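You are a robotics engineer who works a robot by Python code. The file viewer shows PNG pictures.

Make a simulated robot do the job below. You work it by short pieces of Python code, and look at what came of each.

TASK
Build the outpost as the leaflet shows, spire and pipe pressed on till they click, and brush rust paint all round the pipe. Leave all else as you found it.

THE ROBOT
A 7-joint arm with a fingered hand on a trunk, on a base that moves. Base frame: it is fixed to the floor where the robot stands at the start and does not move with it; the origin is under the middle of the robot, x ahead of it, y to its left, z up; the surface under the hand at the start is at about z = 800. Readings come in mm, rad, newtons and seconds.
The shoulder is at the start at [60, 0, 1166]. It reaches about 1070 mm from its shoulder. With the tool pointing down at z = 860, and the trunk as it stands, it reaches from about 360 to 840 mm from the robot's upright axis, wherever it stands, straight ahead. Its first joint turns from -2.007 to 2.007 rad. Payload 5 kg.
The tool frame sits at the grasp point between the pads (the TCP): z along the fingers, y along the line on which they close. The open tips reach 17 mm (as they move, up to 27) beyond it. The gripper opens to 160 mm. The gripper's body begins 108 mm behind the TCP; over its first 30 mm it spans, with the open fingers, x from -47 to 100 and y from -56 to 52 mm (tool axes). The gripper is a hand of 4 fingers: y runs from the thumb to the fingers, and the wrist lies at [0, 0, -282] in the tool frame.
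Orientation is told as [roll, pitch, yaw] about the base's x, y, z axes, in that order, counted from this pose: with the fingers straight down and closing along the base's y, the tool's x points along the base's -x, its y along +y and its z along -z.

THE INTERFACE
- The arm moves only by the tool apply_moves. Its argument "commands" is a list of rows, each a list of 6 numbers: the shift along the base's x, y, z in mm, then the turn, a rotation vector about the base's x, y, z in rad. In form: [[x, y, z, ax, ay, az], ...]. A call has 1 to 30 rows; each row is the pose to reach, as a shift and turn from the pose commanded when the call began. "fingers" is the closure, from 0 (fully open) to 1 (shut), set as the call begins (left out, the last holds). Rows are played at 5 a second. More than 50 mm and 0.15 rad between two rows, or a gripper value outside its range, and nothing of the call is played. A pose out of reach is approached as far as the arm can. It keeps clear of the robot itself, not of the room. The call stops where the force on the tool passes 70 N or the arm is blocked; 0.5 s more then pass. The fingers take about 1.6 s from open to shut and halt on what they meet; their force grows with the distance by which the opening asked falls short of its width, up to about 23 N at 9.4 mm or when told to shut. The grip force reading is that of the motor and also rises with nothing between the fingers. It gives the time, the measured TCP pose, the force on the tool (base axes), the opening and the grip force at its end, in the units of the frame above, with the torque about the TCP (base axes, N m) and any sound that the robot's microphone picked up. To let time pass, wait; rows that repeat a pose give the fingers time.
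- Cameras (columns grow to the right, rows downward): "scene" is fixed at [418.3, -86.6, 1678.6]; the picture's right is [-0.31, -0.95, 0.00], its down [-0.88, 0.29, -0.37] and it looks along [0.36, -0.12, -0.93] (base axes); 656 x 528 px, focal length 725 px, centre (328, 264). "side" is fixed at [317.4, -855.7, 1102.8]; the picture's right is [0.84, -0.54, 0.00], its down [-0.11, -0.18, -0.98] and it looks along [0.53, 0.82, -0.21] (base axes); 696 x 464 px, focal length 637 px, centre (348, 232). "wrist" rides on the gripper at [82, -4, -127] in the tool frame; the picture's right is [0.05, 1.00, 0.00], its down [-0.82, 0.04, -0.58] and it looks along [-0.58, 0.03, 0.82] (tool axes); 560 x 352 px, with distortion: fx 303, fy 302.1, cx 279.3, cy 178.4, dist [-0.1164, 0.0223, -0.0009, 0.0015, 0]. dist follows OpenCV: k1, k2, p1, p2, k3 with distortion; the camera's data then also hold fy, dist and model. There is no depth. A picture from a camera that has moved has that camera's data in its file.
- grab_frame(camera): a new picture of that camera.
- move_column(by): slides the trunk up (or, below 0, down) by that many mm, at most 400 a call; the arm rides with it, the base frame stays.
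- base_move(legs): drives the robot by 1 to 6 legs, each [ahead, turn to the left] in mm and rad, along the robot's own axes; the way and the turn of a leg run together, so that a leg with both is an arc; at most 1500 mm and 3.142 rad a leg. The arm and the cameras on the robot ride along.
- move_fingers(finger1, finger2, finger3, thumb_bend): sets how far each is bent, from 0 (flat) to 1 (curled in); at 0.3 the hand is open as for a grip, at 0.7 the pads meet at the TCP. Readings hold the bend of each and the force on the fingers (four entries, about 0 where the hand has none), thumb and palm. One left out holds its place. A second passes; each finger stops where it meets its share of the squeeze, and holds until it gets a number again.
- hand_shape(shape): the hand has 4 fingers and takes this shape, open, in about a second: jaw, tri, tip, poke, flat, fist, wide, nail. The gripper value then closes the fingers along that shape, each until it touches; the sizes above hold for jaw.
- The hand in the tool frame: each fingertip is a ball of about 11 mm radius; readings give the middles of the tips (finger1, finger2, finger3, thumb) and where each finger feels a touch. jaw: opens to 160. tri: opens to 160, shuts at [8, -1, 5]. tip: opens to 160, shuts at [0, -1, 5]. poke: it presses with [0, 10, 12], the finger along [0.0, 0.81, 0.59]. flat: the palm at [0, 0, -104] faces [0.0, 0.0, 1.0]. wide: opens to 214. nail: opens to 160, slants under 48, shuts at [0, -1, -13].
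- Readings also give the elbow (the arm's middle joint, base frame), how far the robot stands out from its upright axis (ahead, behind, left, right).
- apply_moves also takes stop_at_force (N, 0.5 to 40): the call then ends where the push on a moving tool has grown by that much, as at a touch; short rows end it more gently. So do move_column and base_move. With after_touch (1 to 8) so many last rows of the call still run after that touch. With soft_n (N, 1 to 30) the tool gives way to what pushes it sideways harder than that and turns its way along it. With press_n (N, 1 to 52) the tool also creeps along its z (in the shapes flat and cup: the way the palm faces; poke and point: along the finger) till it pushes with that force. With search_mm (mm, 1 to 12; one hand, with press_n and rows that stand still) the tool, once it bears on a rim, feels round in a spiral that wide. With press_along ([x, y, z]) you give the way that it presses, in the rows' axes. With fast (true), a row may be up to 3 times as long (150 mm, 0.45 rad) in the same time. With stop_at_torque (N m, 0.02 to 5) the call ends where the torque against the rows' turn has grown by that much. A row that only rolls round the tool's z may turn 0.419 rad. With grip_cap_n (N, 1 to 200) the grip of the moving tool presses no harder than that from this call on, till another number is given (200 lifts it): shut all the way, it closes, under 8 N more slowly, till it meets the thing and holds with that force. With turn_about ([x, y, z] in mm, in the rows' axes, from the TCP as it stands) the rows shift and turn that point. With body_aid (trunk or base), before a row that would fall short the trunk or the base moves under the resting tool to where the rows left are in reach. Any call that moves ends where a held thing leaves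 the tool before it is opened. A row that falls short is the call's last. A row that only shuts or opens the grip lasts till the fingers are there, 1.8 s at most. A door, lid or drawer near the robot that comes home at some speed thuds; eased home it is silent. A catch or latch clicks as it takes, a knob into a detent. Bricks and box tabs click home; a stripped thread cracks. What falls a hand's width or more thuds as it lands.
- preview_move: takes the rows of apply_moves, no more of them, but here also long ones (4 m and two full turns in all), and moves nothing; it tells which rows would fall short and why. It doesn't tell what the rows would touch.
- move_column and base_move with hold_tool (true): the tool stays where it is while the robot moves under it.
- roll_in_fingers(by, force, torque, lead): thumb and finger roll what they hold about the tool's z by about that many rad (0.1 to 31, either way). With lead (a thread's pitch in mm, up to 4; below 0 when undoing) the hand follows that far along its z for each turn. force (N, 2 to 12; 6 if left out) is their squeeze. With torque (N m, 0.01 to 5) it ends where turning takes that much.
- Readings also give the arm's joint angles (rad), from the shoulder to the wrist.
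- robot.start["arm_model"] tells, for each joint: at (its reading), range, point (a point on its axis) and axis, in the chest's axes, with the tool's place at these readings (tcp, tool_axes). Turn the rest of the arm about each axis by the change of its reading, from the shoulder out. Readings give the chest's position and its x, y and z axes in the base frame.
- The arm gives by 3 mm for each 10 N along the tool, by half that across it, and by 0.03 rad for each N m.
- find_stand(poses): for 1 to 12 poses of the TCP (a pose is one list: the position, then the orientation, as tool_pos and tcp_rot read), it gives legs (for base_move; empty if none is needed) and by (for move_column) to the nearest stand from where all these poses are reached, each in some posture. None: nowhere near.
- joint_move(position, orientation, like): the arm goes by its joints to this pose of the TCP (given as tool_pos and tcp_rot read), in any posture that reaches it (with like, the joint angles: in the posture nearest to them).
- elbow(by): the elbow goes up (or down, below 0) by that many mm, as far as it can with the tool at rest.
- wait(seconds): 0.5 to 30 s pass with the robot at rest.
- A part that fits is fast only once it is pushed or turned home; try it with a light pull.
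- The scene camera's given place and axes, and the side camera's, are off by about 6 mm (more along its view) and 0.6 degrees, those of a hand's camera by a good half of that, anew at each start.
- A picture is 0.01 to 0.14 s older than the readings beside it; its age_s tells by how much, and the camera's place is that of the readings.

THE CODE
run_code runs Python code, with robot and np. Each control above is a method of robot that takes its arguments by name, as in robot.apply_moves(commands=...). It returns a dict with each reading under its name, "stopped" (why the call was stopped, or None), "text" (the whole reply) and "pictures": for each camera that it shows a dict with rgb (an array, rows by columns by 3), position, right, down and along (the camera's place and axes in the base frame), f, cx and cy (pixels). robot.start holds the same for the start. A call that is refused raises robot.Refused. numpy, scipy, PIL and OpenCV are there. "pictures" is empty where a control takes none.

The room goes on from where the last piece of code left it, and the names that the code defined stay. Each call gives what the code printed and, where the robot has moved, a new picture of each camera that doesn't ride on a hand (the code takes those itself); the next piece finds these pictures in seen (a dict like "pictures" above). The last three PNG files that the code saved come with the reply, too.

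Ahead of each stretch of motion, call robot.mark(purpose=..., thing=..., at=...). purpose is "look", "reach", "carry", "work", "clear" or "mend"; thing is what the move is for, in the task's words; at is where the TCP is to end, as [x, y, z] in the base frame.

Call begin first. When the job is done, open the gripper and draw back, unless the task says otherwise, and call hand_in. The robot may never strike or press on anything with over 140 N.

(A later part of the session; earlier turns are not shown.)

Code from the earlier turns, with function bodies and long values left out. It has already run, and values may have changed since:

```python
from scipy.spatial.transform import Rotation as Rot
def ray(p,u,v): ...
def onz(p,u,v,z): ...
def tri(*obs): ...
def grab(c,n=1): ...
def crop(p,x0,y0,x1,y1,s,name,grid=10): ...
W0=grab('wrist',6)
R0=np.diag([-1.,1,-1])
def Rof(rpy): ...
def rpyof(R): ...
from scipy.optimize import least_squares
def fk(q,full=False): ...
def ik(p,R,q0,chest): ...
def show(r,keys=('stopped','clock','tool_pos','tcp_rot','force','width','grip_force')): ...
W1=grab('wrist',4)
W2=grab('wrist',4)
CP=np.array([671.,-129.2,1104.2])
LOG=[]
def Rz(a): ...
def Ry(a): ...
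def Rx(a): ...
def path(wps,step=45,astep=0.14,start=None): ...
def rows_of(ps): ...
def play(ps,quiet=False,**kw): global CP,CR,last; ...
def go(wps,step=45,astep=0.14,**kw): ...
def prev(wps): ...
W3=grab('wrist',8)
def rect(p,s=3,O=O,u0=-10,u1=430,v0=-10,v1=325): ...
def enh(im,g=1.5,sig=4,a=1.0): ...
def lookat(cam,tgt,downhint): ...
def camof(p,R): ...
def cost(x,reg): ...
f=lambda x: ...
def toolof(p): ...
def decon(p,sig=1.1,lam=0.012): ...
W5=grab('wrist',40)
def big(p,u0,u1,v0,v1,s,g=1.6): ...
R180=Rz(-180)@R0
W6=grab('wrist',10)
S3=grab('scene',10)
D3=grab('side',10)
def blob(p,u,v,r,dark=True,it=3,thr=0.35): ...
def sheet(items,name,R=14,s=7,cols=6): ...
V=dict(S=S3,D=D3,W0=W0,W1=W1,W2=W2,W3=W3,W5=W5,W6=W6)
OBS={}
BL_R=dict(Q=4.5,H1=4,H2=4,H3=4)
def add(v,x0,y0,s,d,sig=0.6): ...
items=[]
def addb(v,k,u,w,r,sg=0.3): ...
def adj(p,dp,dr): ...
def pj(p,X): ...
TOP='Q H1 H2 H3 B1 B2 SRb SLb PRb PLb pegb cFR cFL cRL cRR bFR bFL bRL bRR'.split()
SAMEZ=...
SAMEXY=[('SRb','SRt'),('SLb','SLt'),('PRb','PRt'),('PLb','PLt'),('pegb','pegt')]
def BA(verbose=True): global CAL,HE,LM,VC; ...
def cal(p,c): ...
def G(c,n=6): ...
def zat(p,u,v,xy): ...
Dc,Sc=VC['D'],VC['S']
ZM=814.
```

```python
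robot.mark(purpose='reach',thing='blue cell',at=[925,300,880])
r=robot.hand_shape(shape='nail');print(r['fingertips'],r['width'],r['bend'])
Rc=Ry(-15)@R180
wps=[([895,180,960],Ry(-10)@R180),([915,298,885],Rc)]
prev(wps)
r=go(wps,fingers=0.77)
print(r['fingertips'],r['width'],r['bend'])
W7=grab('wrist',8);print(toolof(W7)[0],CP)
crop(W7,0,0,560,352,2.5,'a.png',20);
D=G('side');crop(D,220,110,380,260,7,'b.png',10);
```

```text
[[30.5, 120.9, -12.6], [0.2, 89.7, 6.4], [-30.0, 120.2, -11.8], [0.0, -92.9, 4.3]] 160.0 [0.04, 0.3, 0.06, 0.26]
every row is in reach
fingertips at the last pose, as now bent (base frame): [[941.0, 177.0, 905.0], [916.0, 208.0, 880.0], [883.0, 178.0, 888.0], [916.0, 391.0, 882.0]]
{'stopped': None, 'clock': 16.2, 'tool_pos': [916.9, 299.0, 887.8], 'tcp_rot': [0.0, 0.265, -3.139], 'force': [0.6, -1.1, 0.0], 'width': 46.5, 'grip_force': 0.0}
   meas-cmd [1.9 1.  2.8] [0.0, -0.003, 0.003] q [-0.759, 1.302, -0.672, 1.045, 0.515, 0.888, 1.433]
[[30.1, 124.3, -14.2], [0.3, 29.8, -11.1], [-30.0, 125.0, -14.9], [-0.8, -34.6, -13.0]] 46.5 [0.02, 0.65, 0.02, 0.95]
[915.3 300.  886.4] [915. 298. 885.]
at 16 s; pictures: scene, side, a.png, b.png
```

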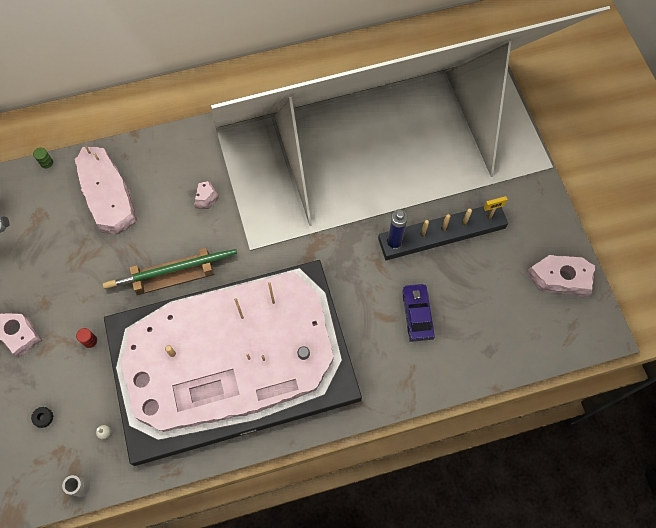

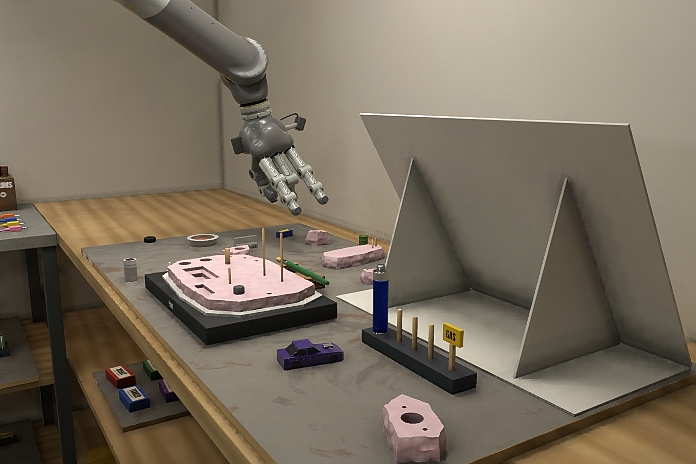

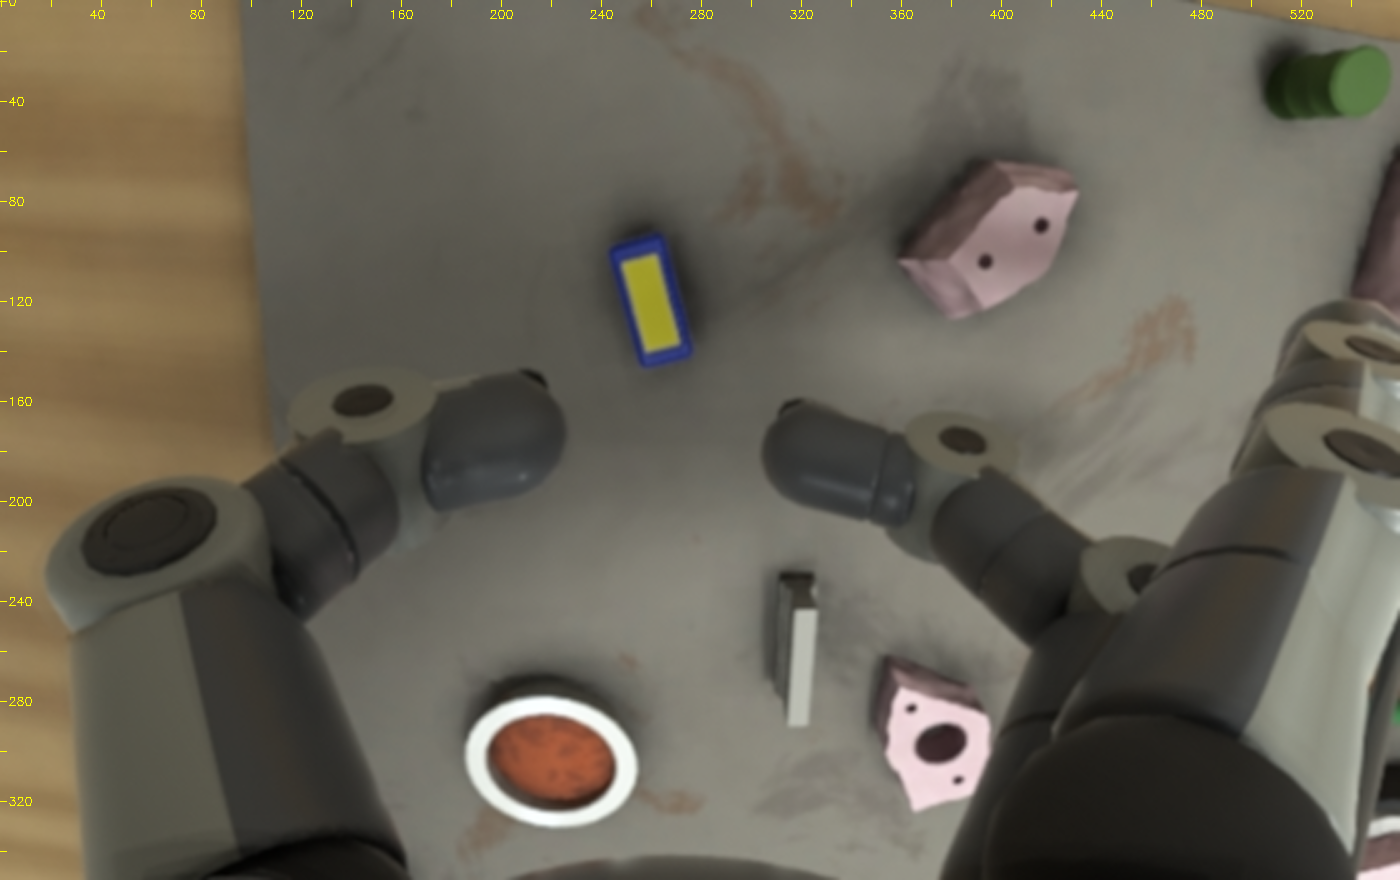

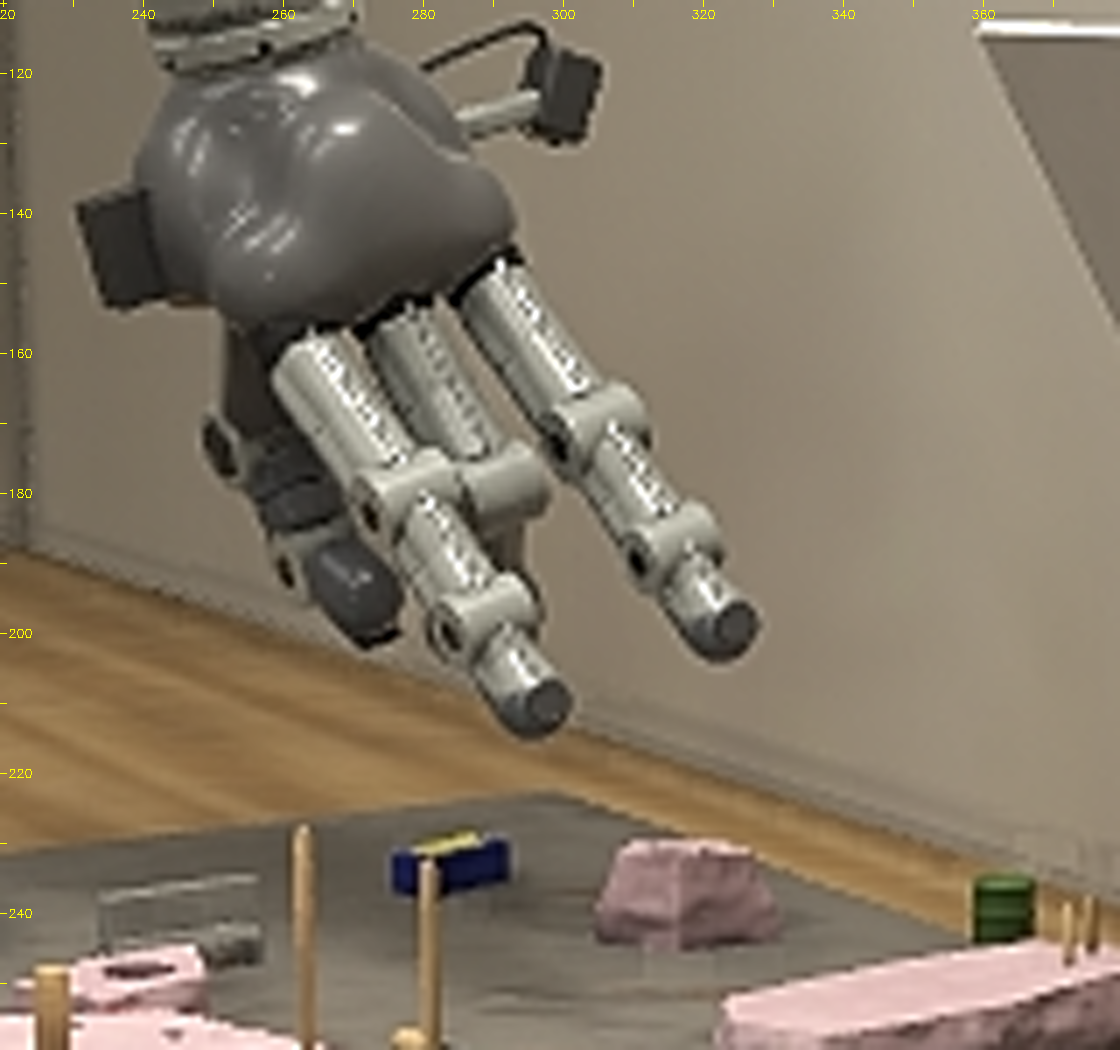

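```python
r=robot.wait(seconds=0.5);print(r['fingertips'],r['width'],r['bend'],r['tool_pos'])
W7=grab('wrist',10);W7c=cal(W7,'wrist');print(toolof(W7)[0])
crop(W7,170,80,370,220,7,'a.png',10);crop(W7,300,210,410,335,8,'b.png',10);crop(W7,345,10,560,140,6,'c.png',10);
def intool(pw,u,v,x=None,z=None):
    """back-project a pixel of a raw wrist picture onto a plane of the tool frame"""
    c=cal(camof(np.zeros(3),np.eye(3)),'wrist');o,d=ray(c,u,v)
    t=(x-o[0])/d[0] if x is not None else (z-o[2])/d[2]
    return o+t*d
CT=cal(camof(np.zeros(3),np.eye(3)),'wrist')
print(pj(CT,r['fingertips']))
```

```text
[[29.9, 124.8, -15.0], [-0.4, 28.9, -12.2], [-29.4, 124.3, -14.1], [0.0, -32.9, -14.2]] 37.8 [0.01, 0.65, 0.01, 0.5] [917.1, 298.8, 887.6]
[915.2 299.5 886.8]
[[541.1 142.7]
 [328.8 182.2]
 [484.4 232.3]
 [199.3 177.7]]
at 17 s; pictures: scene, side, a.png, b.png, c.png
```

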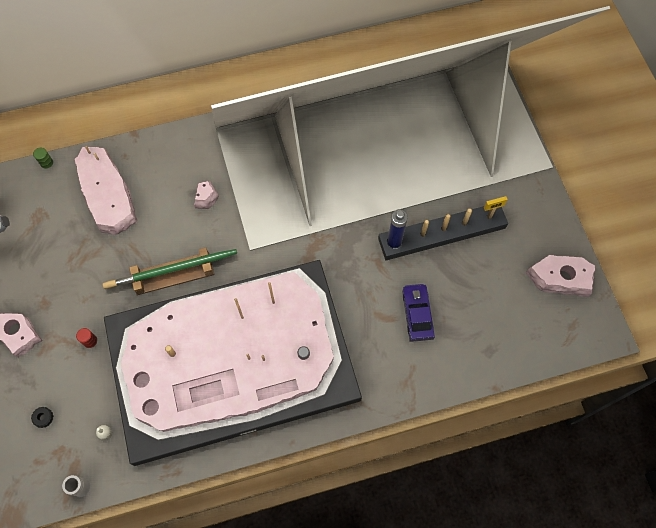

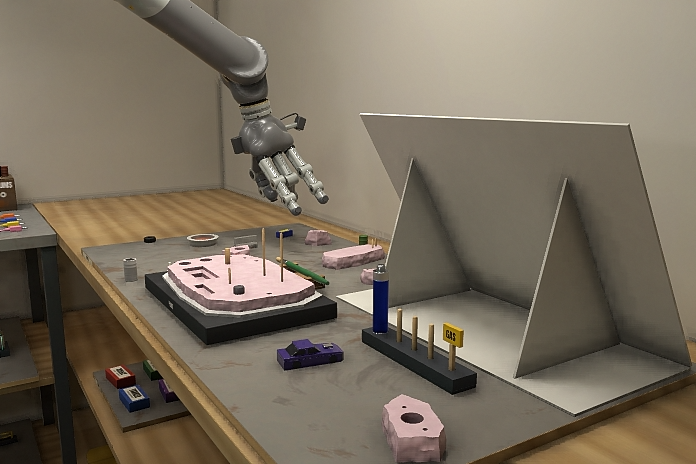

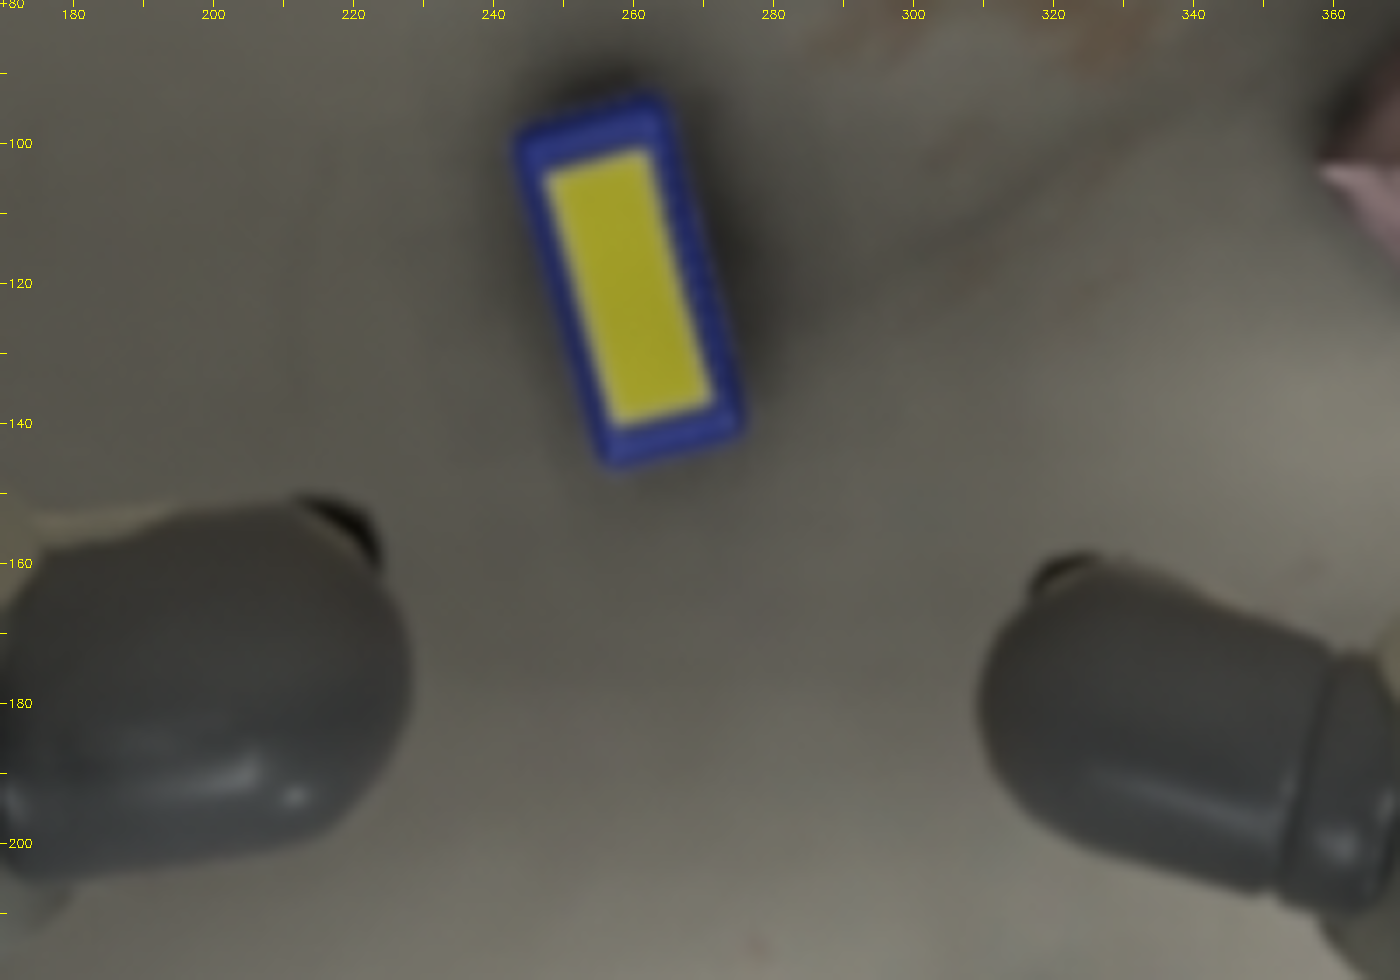

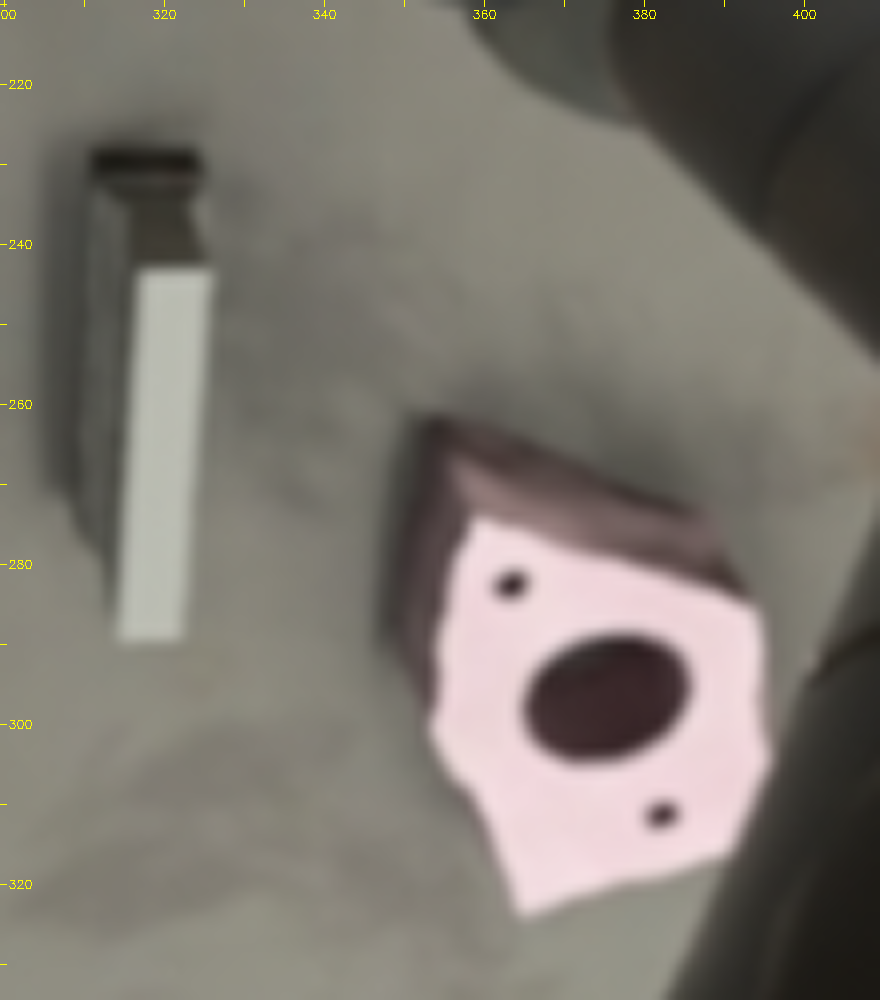

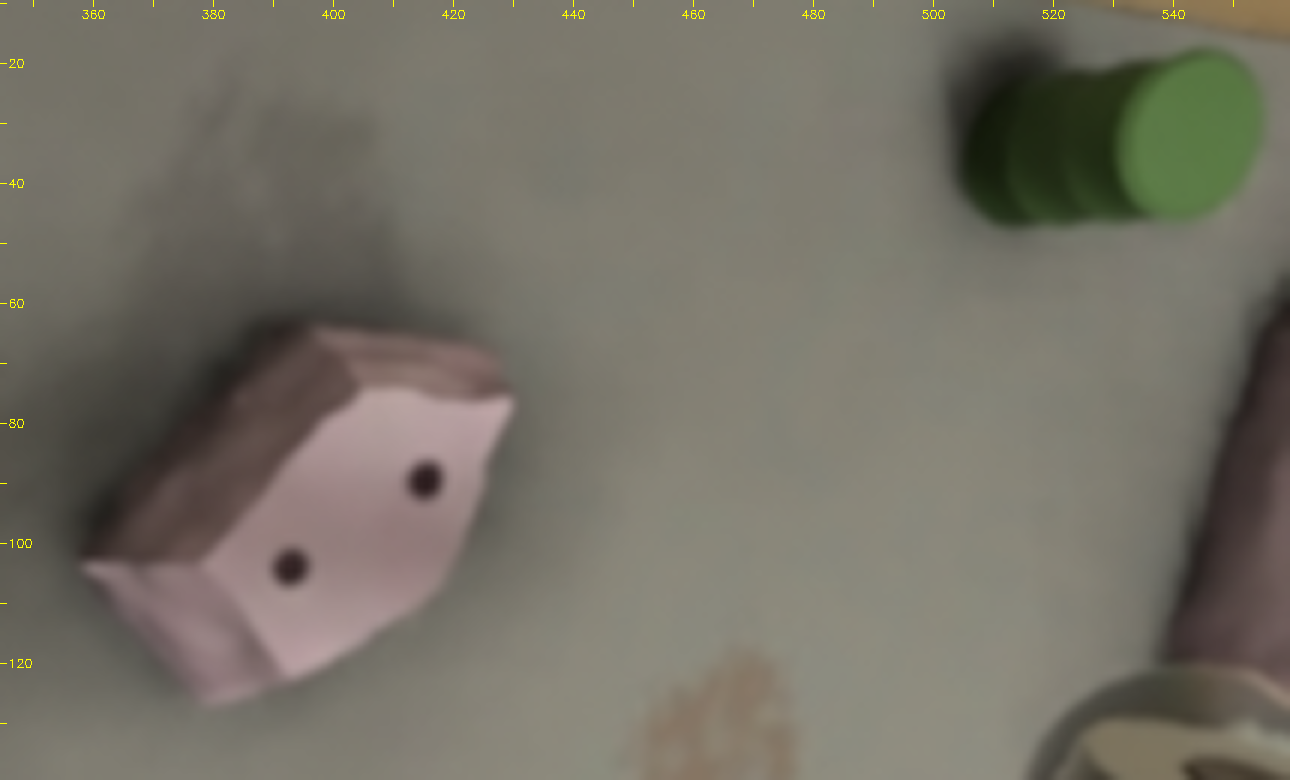

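```python
print([robot.grab_frame(camera='wrist')['pictures']['wrist']['position'] for i in range(3)])
def cp(x0,y0,s,*pts): return [(x0+X/s-0.5,y0+Y/s-0.5) for X,Y in pts]
V['W7']=W7;items=[]
for a in [('W7','s3a',382,311.2,3.2),('W7','s3c',375.3,296.7,12),('W7','s3b',363.3,282.5,3.2),('W6','s3b',115,131.5,2.3)]: addb(*a)
OBS[('W7','grn')]=(*cp(345,10,6,(1190,134))[0],0.5);OBS[('S','grn')]=(*cp(0,120,3,(120,102))[0],0.5);OBS[('D','grn')]=(*cp(260,215,10,(1035,208))[0],0.5)
lab=cp(170,80,7,(543,175),(647,148),(714,402),(612,430))
OBS[('W7','lab')]=(*np.mean(lab,0),0.5);OBS[('D','lab')]=(283.2,230.0,0.6)
SAMEZ[5].append('s3b')
BA();print(LM['lab'],LM['grn'],LM['s3a'],LM['s3b'],LM['s3c'],LM['Q'])
W7c=VC['W7'];z=LM['lab'][2]
L=np.array([onz(W7c,*p,z) for p in lab]);print(L,L.mean(0))
Oo=np.array([onz(W7c,*p,z-0.5) for p in cp(170,80,7,(512,132),(662,90),(748,432),(602,472))]);print(Oo,Oo.mean(0),np.linalg.norm(Oo-np.roll(Oo,1,0),axis=1))
d=(L[0]+L[1]-L[2]-L[3]);print('angle',np.degrees(np.arctan2(d[1],d[0])))
print('rockL',[onz(W7c,*p,836) for p in cp(345,10,6,(425,480),(290,567),(516,400),(440,600),(285,680),(205,565),(362,392))])
print('rockL base',[onz(W7c,*p,815) for p in cp(345,10,6,(80,567),(205,710),(305,322),(500,350))])
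```

```text
[array([ 961. ,  303.5, 1030.9]), array([ 961. ,  303.5, 1030.9]), array([ 961. ,  303.5, 1030.9])]
scene [ 3.9  3.   9.5 -3.  -4.  -2.7] side [-1.5  3.1  0.4  1.  10.6  4.7] HE [ 4.2 -0.6 -4.3 -4.4  2.4 -5.6]
sd HE [0.8 1.3 1.9 1.7 1.7 1.6] sd Q [0.5 0.5 2.3]
W0 [-0.4 -0.1 -0.3  0.2 -0.3 -0.5]
W1 [ 0.8  0.3 -0.3 -0.3  0.8  0.4]
W2 [-0.2  0.1  0.  -0.1 -0.9  0. ]
W3 [ 0.4 -0.2  0.3  0.2  0.8  0.2]
W5 [-0.4  0.2 -0.1 -0.1 -0.5 -0.2]
W6 [-0.3 -0.4 -0.1 -0.1 -0.   0.2]
W7 [ 0.5  0.1  0.3 -0.   0.3 -0.5]
S rms 0.14 []
D rms 0.23 []
W0 rms 0.19 []
W1 rms 0.18 []
W2 rms 0.18 []
W3 rms 0.08 []
W5 rms 0.11 []
W6 rms 0.22 []
W7 rms 0.17 []
[926.8 307.6 823.6] [1001.5  124.7  836.3] [760.4 188.9 827.2] [792.9 213.  827.2] [777.7 199.  827.2] [ 663.4 -149.4  852.9]
[[937.6 316.5 823.6]
 [940.8 306.4 823.6]
 [915.8 298.6 823.6]
 [912.3 308.8 823.6]] [926.6 307.6 823.6]
[[941.6 319.7 823.1]
 [946.4 305.2 823.1]
 [912.7 295.  823.1]
 [907.7 309.7 823.1]] [927.1 307.4 823.1] [35.3 15.2 35.2 15.5]
angle 17.154500507931143
rockL [array([956. , 206.6, 836. ]), array([945.5, 220.2, 836. ]), array([965.4, 197.9, 836. ]), array([943.3, 202.3, 836. ]), array([933.1, 218.6, 836. ]), array([945. , 229.8, 836. ]), array([964.6, 215.4, 836. ])]
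rockL base [array([941.7, 237.8, 815. ]), array([925.5, 219.6, 815. ]), array([972.1, 214.8, 815. ]), array([971.1, 190.4, 815. ])]
at 17 s; pictures: none, as the robot has not moved
```

```python
robot.mark(purpose='reach',thing='blue cell',at=[927,307,835])
r=robot.base_move(legs=[[50,0]],hold_tool=True);show(r,('stopped','clock','tool_pos','tcp_rot','force','robot x, y, heading','joint angles'))
def truepose(): return toolof(robot.grab_frame(camera='wrist')['pictures']['wrist'])
tp,tR=truepose();print(tp,np.round(rpyof(tR),3).tolist())
CP=(tp+np.array(r['tool_pos']))/2;CR=Rof(r['tcp_rot'])
r=robot.hand_shape(shape='tip');print(r['fingertips'],r['width'])
def Y(a): return Rz(a)@R0
wps=[([922,303,885],Ry(-7)@Y(-126)),([926.9,307.5,862],Y(-72.9))]
prev(wps)
r=go(wps,fingers=1-54/160)
print(r['fingertips'],r['width'])
W8=grab('wrist',8);print(toolof(W8)[0],CP)
crop(W8,0,0,560,352,2.5,'a.png',20);
```

```text
{'stopped': None, 'clock': 18.7, 'tool_pos': [915.3, 300.2, 886.9], 'tcp_rot': [-0.001, 0.267, -3.139], 'force': [0.7, -0.5, -0.1], 'robot x, y, heading': [191.0, 1.9, -0.004], 'joint angles': [-0.857, 1.203, -0.663, 1.292, 0.604, 0.759, 1.393]}
[915.3 299.9 886.9] [0.002, 0.267, -3.14]
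[[29.9, 124.8, -15.0], [-0.3, 89.8, 6.8], [-29.2, 122.9, -13.5], [-0.5, -87.5, 5.9]] 159.2
every row is in reach
fingertips at the last pose, as now bent (base frame): [[1038.0, 372.0, 877.0], [1013.0, 333.0, 855.0], [1054.0, 314.0, 875.0], [844.0, 281.0, 856.0]]
{'stopped': None, 'clock': 23.1, 'tool_pos': [928.5, 305.5, 861.6], 'tcp_rot': [0.001, -0.003, -1.264], 'force': [-0.2, 0.2, 0.0], 'width': 54.5, 'grip_force': 0.1}
   meas-cmd [ 1.6 -2.  -0.4] [-0.003, -0.002, 0.008] q [-0.52, 1.353, -0.243, 0.78, -0.059, 1.213, -0.314]
[[30.2, 121.9, -12.9], [0.7, 37.0, 5.8], [-30.2, 121.2, -11.0], [0.1, -40.3, 4.9]] 54.5
[925.8 305.7 861.9] [926.9 307.5 862. ]
at 23 s; pictures: scene, side, a.png
```

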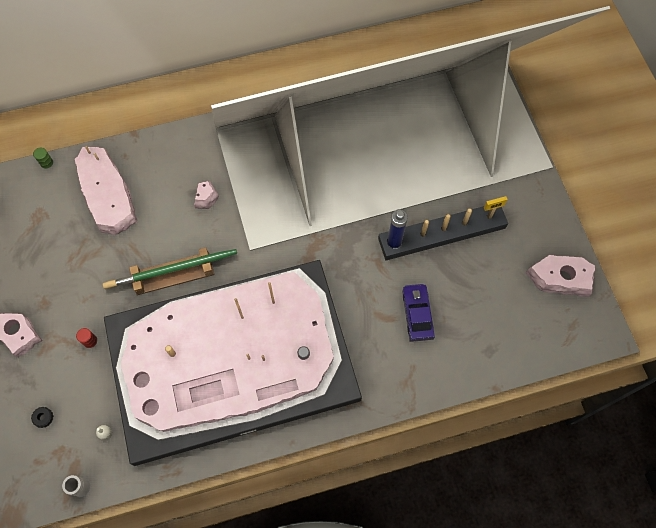

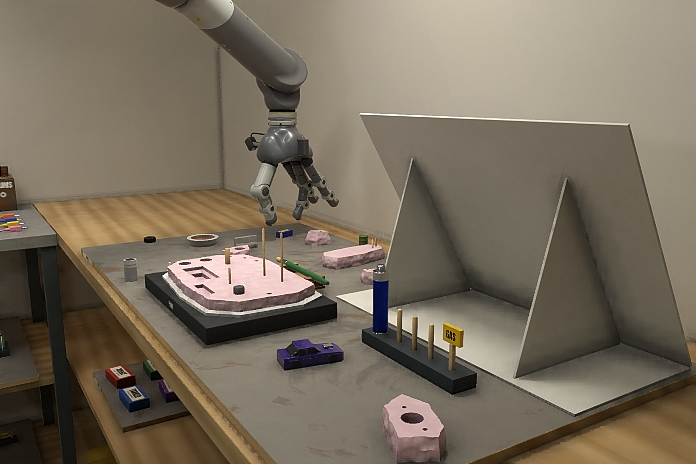

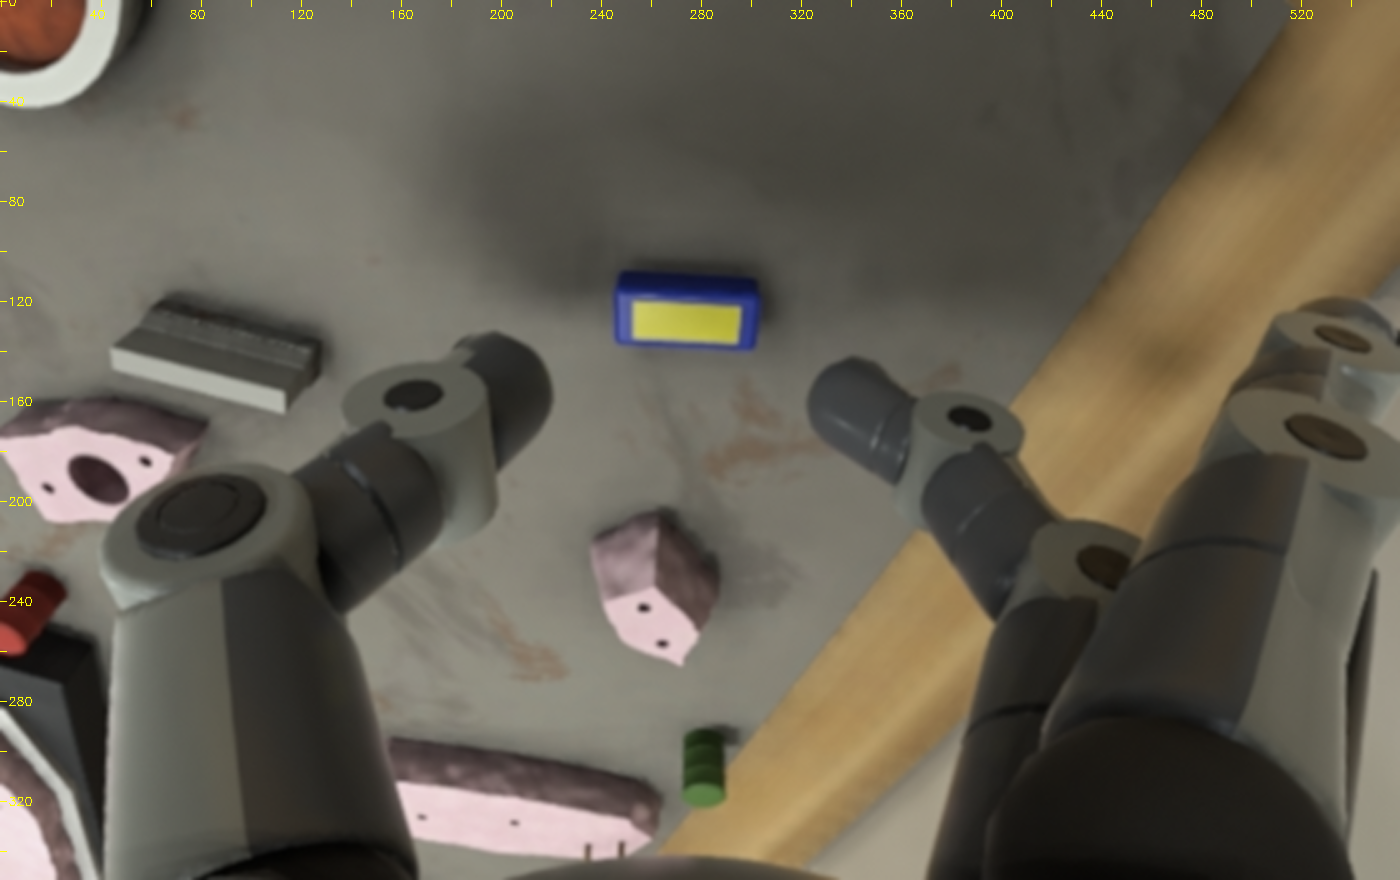

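```python
V['W8']=W8;items=[]
for a in [('W8','s3b',58,184,2.8),('W8','s3a',19,194.3,2.8),('W8','s3c',39,191,14),('W8','rLa',264,256.7,3),('W8','rLb',256.7,242.7,3),('W7','rLa',415.3,89.5,3.8),('W7','rLb',392.8,104,3.8),('W8','s1b',168,326.3,2.3),('W8','s1a',205.3,328.6,2.3)]: addb(*a)
def colorc(p,u,v,R,fn):
    im=p['rgb'].astype('f8');Yy,Xx=np.mgrid[:im.shape[0],:im.shape[1]];w=fn(im)*(np.hypot(Xx-u,Yy-v)<R);w=np.clip((w/w.max()-0.35)/0.3,0,1)
    cu,cv=(w*Xx).sum()/w.sum(),(w*Yy).sum()/w.sum();return cu,cv,w
yel=lambda im:np.clip(im[...,1]-im[...,2],0,None)
OBS[('W8','lab')]=(*colorc(W8,274,128,30,yel)[:2],0.3);OBS[('W7','lab')]=(*colorc(W7,259,120,30,yel)[:2],0.3)
OBS[('W8','grn')]=(281.3,317.5,0.7)
SAMEZ.append(['rLa','rLb'])
sheet(items,'a.png',R=12,s=7,cols=5)
BA();print(LM['lab'],LM['grn'],LM['rLa'],LM['rLb'],LM['Q'])
CT=cal(camof(np.zeros(3),np.eye(3)),'wrist');print(CT['position'],pj(CT,r['fingertips']))
print('gap',intool(W8,220,157,x=0),intool(W8,322.5,161,x=0))
```

```text
scene [ 4.2  2.7  9.5 -3.3 -4.4 -4. ] side [-0.5  3.7 -0.2  1.4  9.5  4. ] HE [ 3.8 -0.5 -4.1 -4.   3.2 -6.6]
sd HE [0.6 1.2 1.9 1.5 1.4 1.3] sd Q [0.5 0.5 2.1]
W0 [-0.4 -0.2 -0.4  0.3 -0.3 -0.5]
W1 [ 0.9  0.1 -0.3 -0.3  0.9  0.4]
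W2 [-0.1  0.1 -0.  -0.  -0.8 -0. ]
W3 [ 0.3 -0.3  0.3  0.3  0.6  0.3]
W5 [-0.4  0.1 -0.1 -0.  -0.5 -0.2]
W6 [-0.3 -0.4 -0.  -0.2 -0.1  0.4]
W7 [ 0.3  0.2  0.3 -0.1  0.1 -0.2]
W8 [ 0.1  0.4  0.2 -0.2  0.3 -0.6]
S rms 0.15 []
D rms 0.23 []
W0 rms 0.19 []
W1 rms 0.18 []
W2 rms 0.18 []
W3 rms 0.07 []
W5 rms 0.1 []
W6 rms 0.24 []
W7 rms 0.07 []
W8 rms 0.1 []
[926.8 308.  824. ] [1001.4  125.2  836.1] [955.8 207.6 837.1] [945.4 221.  837.1] [ 663.4 -149.5  852.5]
[  84.9    0.1 -130.1] [[532.2 140.2]
 [339.7 161.6]
 [475.7 229.6]
 [193.7 156.3]]
gap [  0.  -26.5   5.6] [ 0.  27.9  6.7]
at 23 s; pictures: a.png
```

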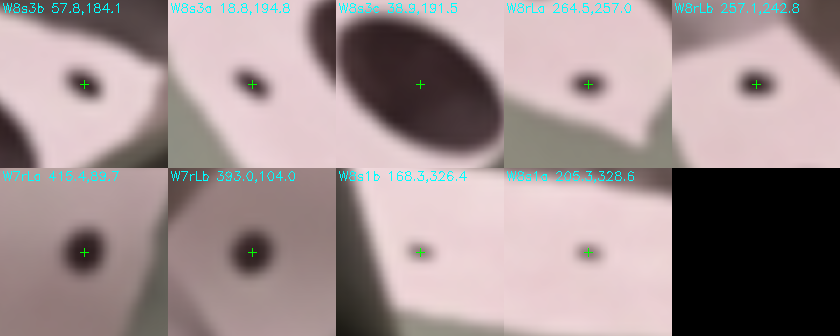

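```python
def tpose():
    p=robot.grab_frame(camera='wrist')['pictures']['wrist'];return toolof(p)
Rc=Y(-73.2)
ps=path([([926.9,309,837],Rc)],step=13)
ps+=path([([926.9,309,826],Rc)],step=1.2,start=ps[-1])
r=play(ps,stop_at_force=2.0);print(r['text'])
W9=grab('wrist',6);print(toolof(W9)[0])
crop(W9,170,100,370,220,6,'a.png',10);
```

```text
{'stopped': "stopped in row 11: the force on the tool changed by as much as was asked; the commanded pose now lies on the row's line, as far along as the tool got", 'clock': 26.3, 'tool_pos': [928.5, 307.7, 829.6], 'tcp_rot': [0.002, -0.002, -1.277], 'force': [-0.2, -0.2, 2.7], 'width': 54.7, 'grip_force': 0.0}
   meas-cmd [0. 0. 0.] [0.0, 0.0, 0.0] q [-0.513, 1.429, -0.239, 0.705, -0.056, 1.206, -0.291]
clock: 26.3
tool_pos: [928.5, 307.7, 829.6]
tcp_rot: [0.002, -0.002, -1.277]
force: [-0.2, -0.2, 2.7]
torque: [0.03, -0.02, -0.01]
width: 54.7
grip_force: 0.0
shape: tip
bend: [0.03, 0.57, 0.05, 0.56]
finger forces: [0.0, 1.1, 0.0, 0.1, 0.0, 0.0]
fingertips: [[30.2, 121.9, -12.9], [0.7, 37.0, 5.8], [-30.1, 118.8, -10.0], [0.1, -40.3, 4.9]]
touch: [-, [0.5, 36.6, 18.6], -, -]
joint angles: [-0.513, 1.429, -0.239, 0.705, -0.056, 1.206, -0.291]
elbow: [595.1, 184.0, 1281.7]
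joints allow a turn about the tool's z of: [3.665, -2.967]
trunk travel left (down, up): [-875.0, 115.0]
robot x, y, heading: [190.9, 1.9, -0.004]
stands out: [877.0, 302.0, 413.0, 345.0]
chest position: [192.8, -0.2, 1265.5]
chest axes: [[1.0, 0.0, 0.0], [0.0, 1.0, -0.0001], [0.0, 0.0001, 1.0]]
stopped in row 11: the force on the tool changed by as much as was asked; the commanded pose now lies on the row's line, as far along as the tool got
[928.  307.1 832.4]
at 26 s; pictures: scene, side, a.png
```

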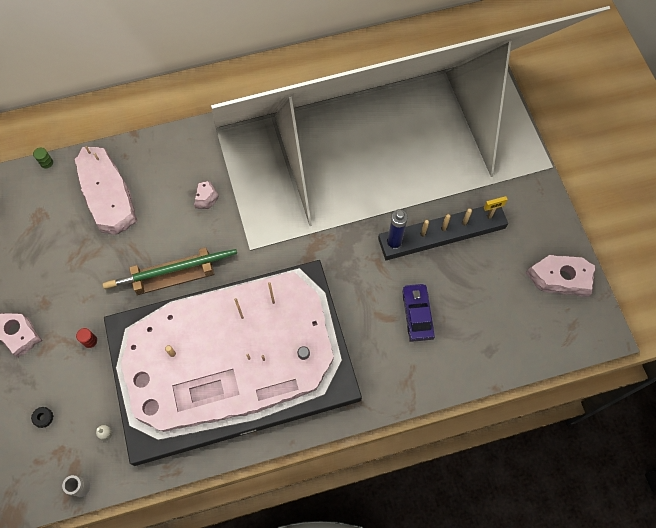

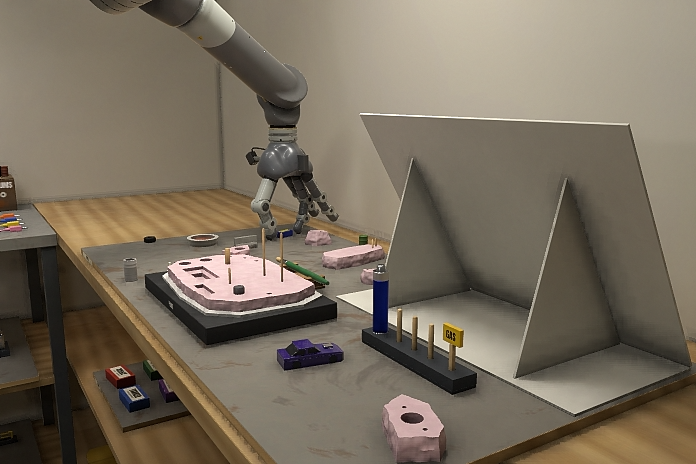

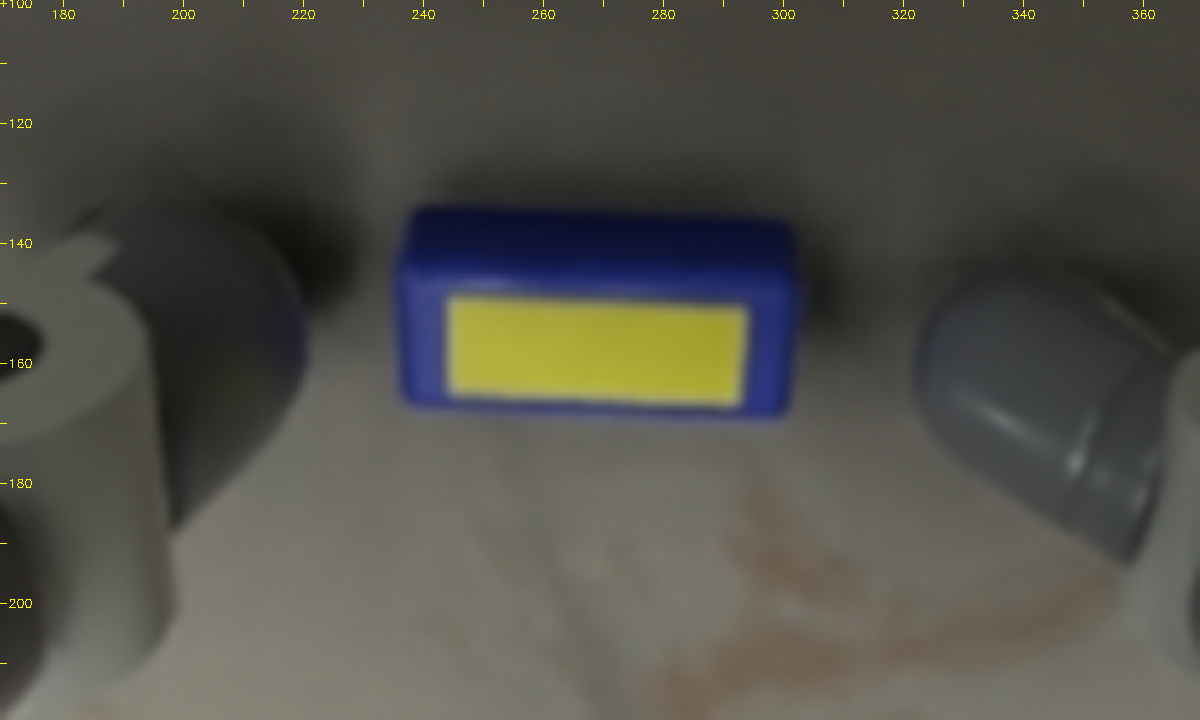

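```python
import re
def play(ps,quiet=False,**kw):
    global CP,CR,last,TP,TR
    for i in range(0,len(ps),30):
        part=ps[i:i+30];p_prev=CP.copy()
        r=robot.apply_moves(commands=rows_of(part),**kw); last=r
        TP,TR=tpose()
        if 'press_n' in kw or 'soft_n' in kw: CP=TP.copy();CR=part[-1][1].copy() if 'soft_n' not in kw else TR.copy()
        elif r['stopped']:
            m=re.search(r'row (\d+)',r['stopped']);k=int(m.group(1))-1 if m else len(part)-1
            a=part[k-1][0] if k>0 else p_prev;b=part[k][0];d=b-a;n=np.linalg.norm(d)
            CP=a+d*((TP-a)@d)/n**2 if n>1e-6 else b.copy();CR=part[k][1].copy()
        else: CP,CR=part[-1][0].copy(),part[-1][1].copy()
        LOG.append((CP.copy(),CR.copy(),TP.copy(),TR.copy(),r['tool_pos'],r['stopped']))
        if not quiet:
            print('t',r['clock'],'true',TP,'err',TP-CP,np.round(1000*Rot.from_matrix(TR@CR.T).as_rotvec()),'F',r['force'],'w',r['width'],'grip',r['grip_force'],'ff',r['finger forces'],'STOP '+r['stopped'][:70] if r['stopped'] else '')
            known=('clock','tool_pos','tcp_rot','force:','torque','width','grip_force','shape','bend','finger forces','fingertips','joint angles','elbow','joints allow','trunk travel','robot x','stands out','chest','stopped in row')
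            for l in r['text'].split('\n'):
                if l.strip() and not l.startswith(known): print('   >>',l)
        if r['stopped']: break
    return r
def hold(n=1,**kw): return play([(CP.copy(),CR.copy())]*n,**kw)
CP=np.array([926.9,309,832.2]);CR=Rc.copy()
r=go([(CP+[-1.0,0.6,3.0],None)])
r=hold(1,fingers=1.0,grip_cap_n=6);print(r['fingertips'])
W10=grab('wrist',6)
robot.mark(purpose='carry',thing='blue cell',at=[626,-9,870])
r=go([(CP+[0,0,25],None)],step=9)
W11=grab('wrist',6)
a=crop(W10,190,110,350,210,6,'a.png',10);b=crop(W11,190,110,350,210,6,'b.png',10)
```

```text
t 26.9 true [926.  308.5 833.7] err [ 0.1 -1.1 -1.5] [-0. -2. -1.] F [0.5, 0.9, -0.3] w 54.7 grip 0.0 ff [0.0, 0.0, 0.0, 0.1, 0.1, 0.1] 
t 28.4 true [926.3 308.3 833.8] err [ 0.4 -1.3 -1.4] [-1. -1. -1.] F [1.1, -0.4, 0.8] w 31.9 grip 6.1 ff [0.0, 3.9, 0.0, 0.0, 3.8, 0.0] 
   >> mean force: [0.02, 0.01, -0.23]
   >> touch: [-, [-0.4, 16.1, 7.3], -, [-0.1, -20.1, 8.5]]
[[29.9, 118.5, -10.2], [0.3, 24.0, 5.9], [-29.9, 120.4, -9.6], [0.5, -30.0, 4.0]]
t 29.5 true [924.5 307.9 848.5] err [-1.4 -1.7  0. ] [ 1. -1. -1.] F [0.3, 0.0, -0.8] w 13.4 grip 0.0 ff [0.1, 0.1, 0.0, 0.1, 0.0, 0.1] STOP stopped in row 3: the held thing left the tool; the commanded pose is
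at 30 s; pictures: scene, side, a.png, b.png
```

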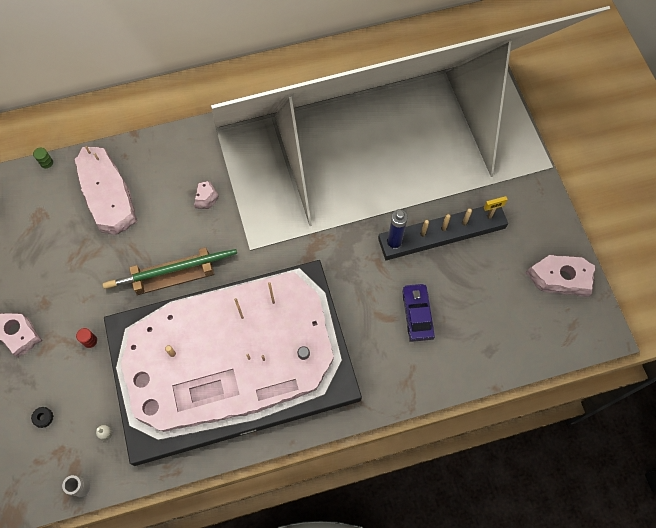

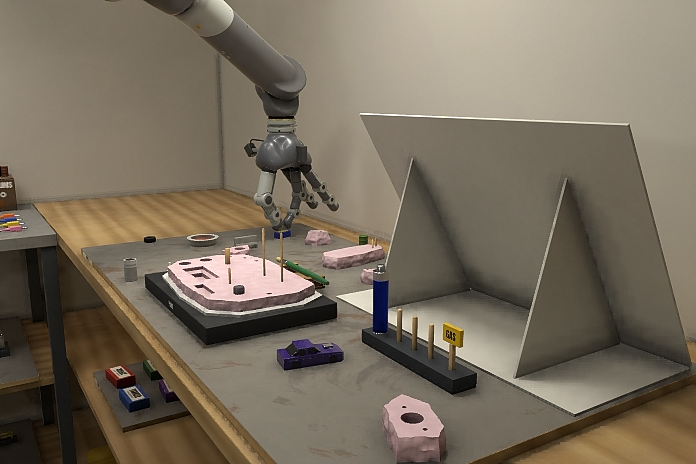

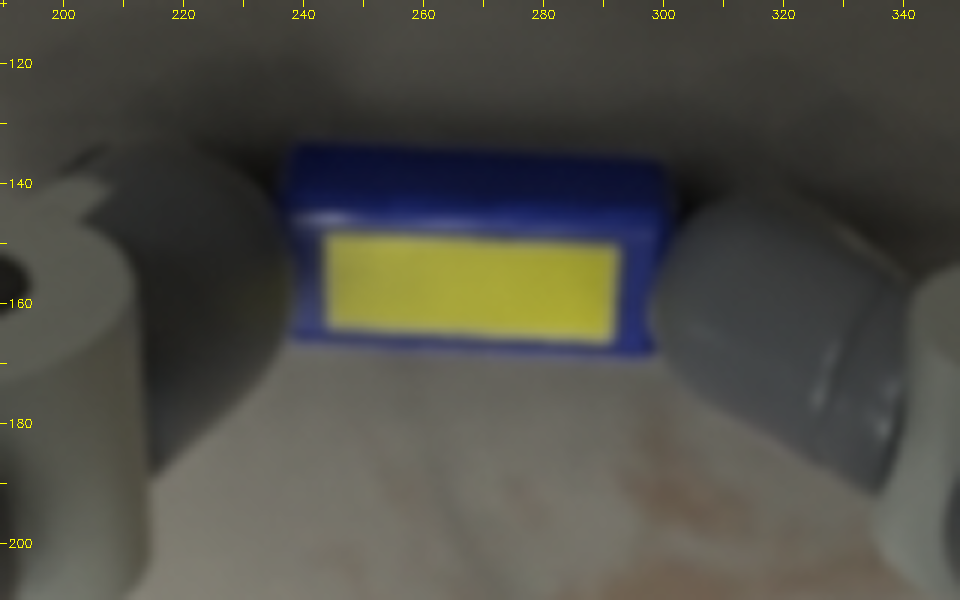

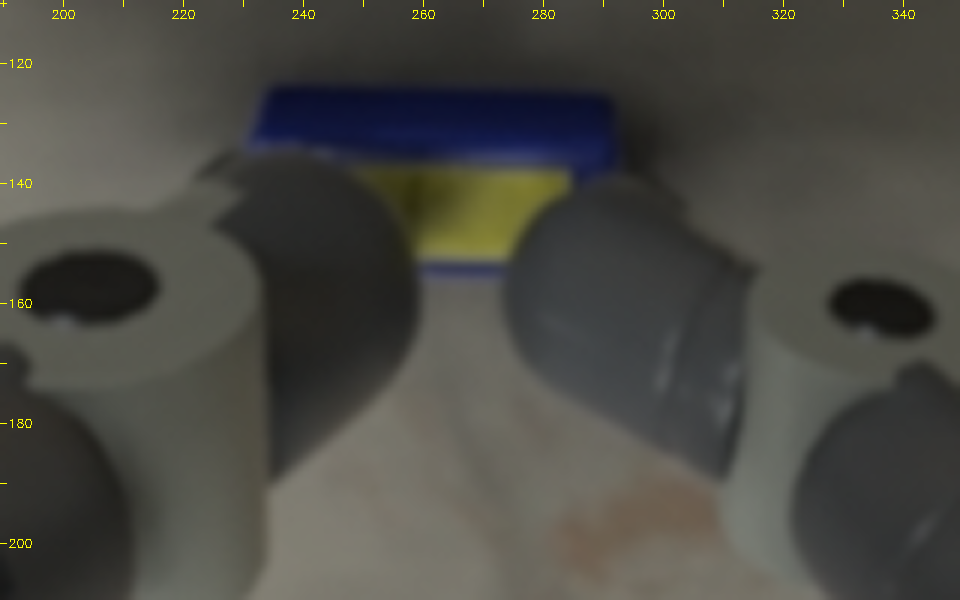

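```python
a=[onz(cal(W10,'wrist'),*p,814) for p in [(238,133.3),(300,136)]];b=[onz(cal(W11,'wrist'),*p,814) for p in [(233.5,124),(291.5,125.5)]]
print(a,b,np.mean(b,0)-np.mean(a,0))
c10=onz(cal(W10,'wrist'),*colorc(W10,268,157,32,yel)[:2],824);print(c10)
c=c10+np.mean(b,0)-np.mean(a,0)
robot.mark(purpose='mend',thing='blue cell',at=[float(c[0]),float(c[1]),832])
Rc2=Y(-73.2)@Rx(-1.0)
print('thumb z - finger z',(Rc2@[0,-30,0])[2]-(Rc2@[0,30,0])[2])
tgt=np.array([c[0]+0.5,c[1]+1.2,0])
ps=[(CP.copy(),CR.copy())]*2+path([(tgt+[0,0,846],Rc2),(tgt+[0,0,834.5],Rc2)],step=6)
r=play(ps,fingers=1-50/160)
W12=G('wrist');print(onz(W12,*colorc(W12,268,157,36,yel)[:2],824))
crop(W12,190,110,350,210,6,'a.png',10);
```

```text
[array([906.6, 309.8, 814. ]), array([939.4, 320. , 814. ])] [array([901.3, 307. , 814. ]), array([934. , 317.8, 814. ])] [-5.3 -2.5  0. ]
[925.8 306.7 824. ]
thumb z - finger z -1.0471443862370107
t 31.9 true [920.2 305.2 834.9] err [-0.7 -0.3  0.4] [-3. -4. -0.] F [-0.5, -0.2, 0.4] w 49.1 grip 0.1 ff [0.1, 0.1, 0.1, 0.0, 0.1, 0.0] 
[920.8 305.3 824. ]
at 32 s; pictures: scene, side, a.png
```

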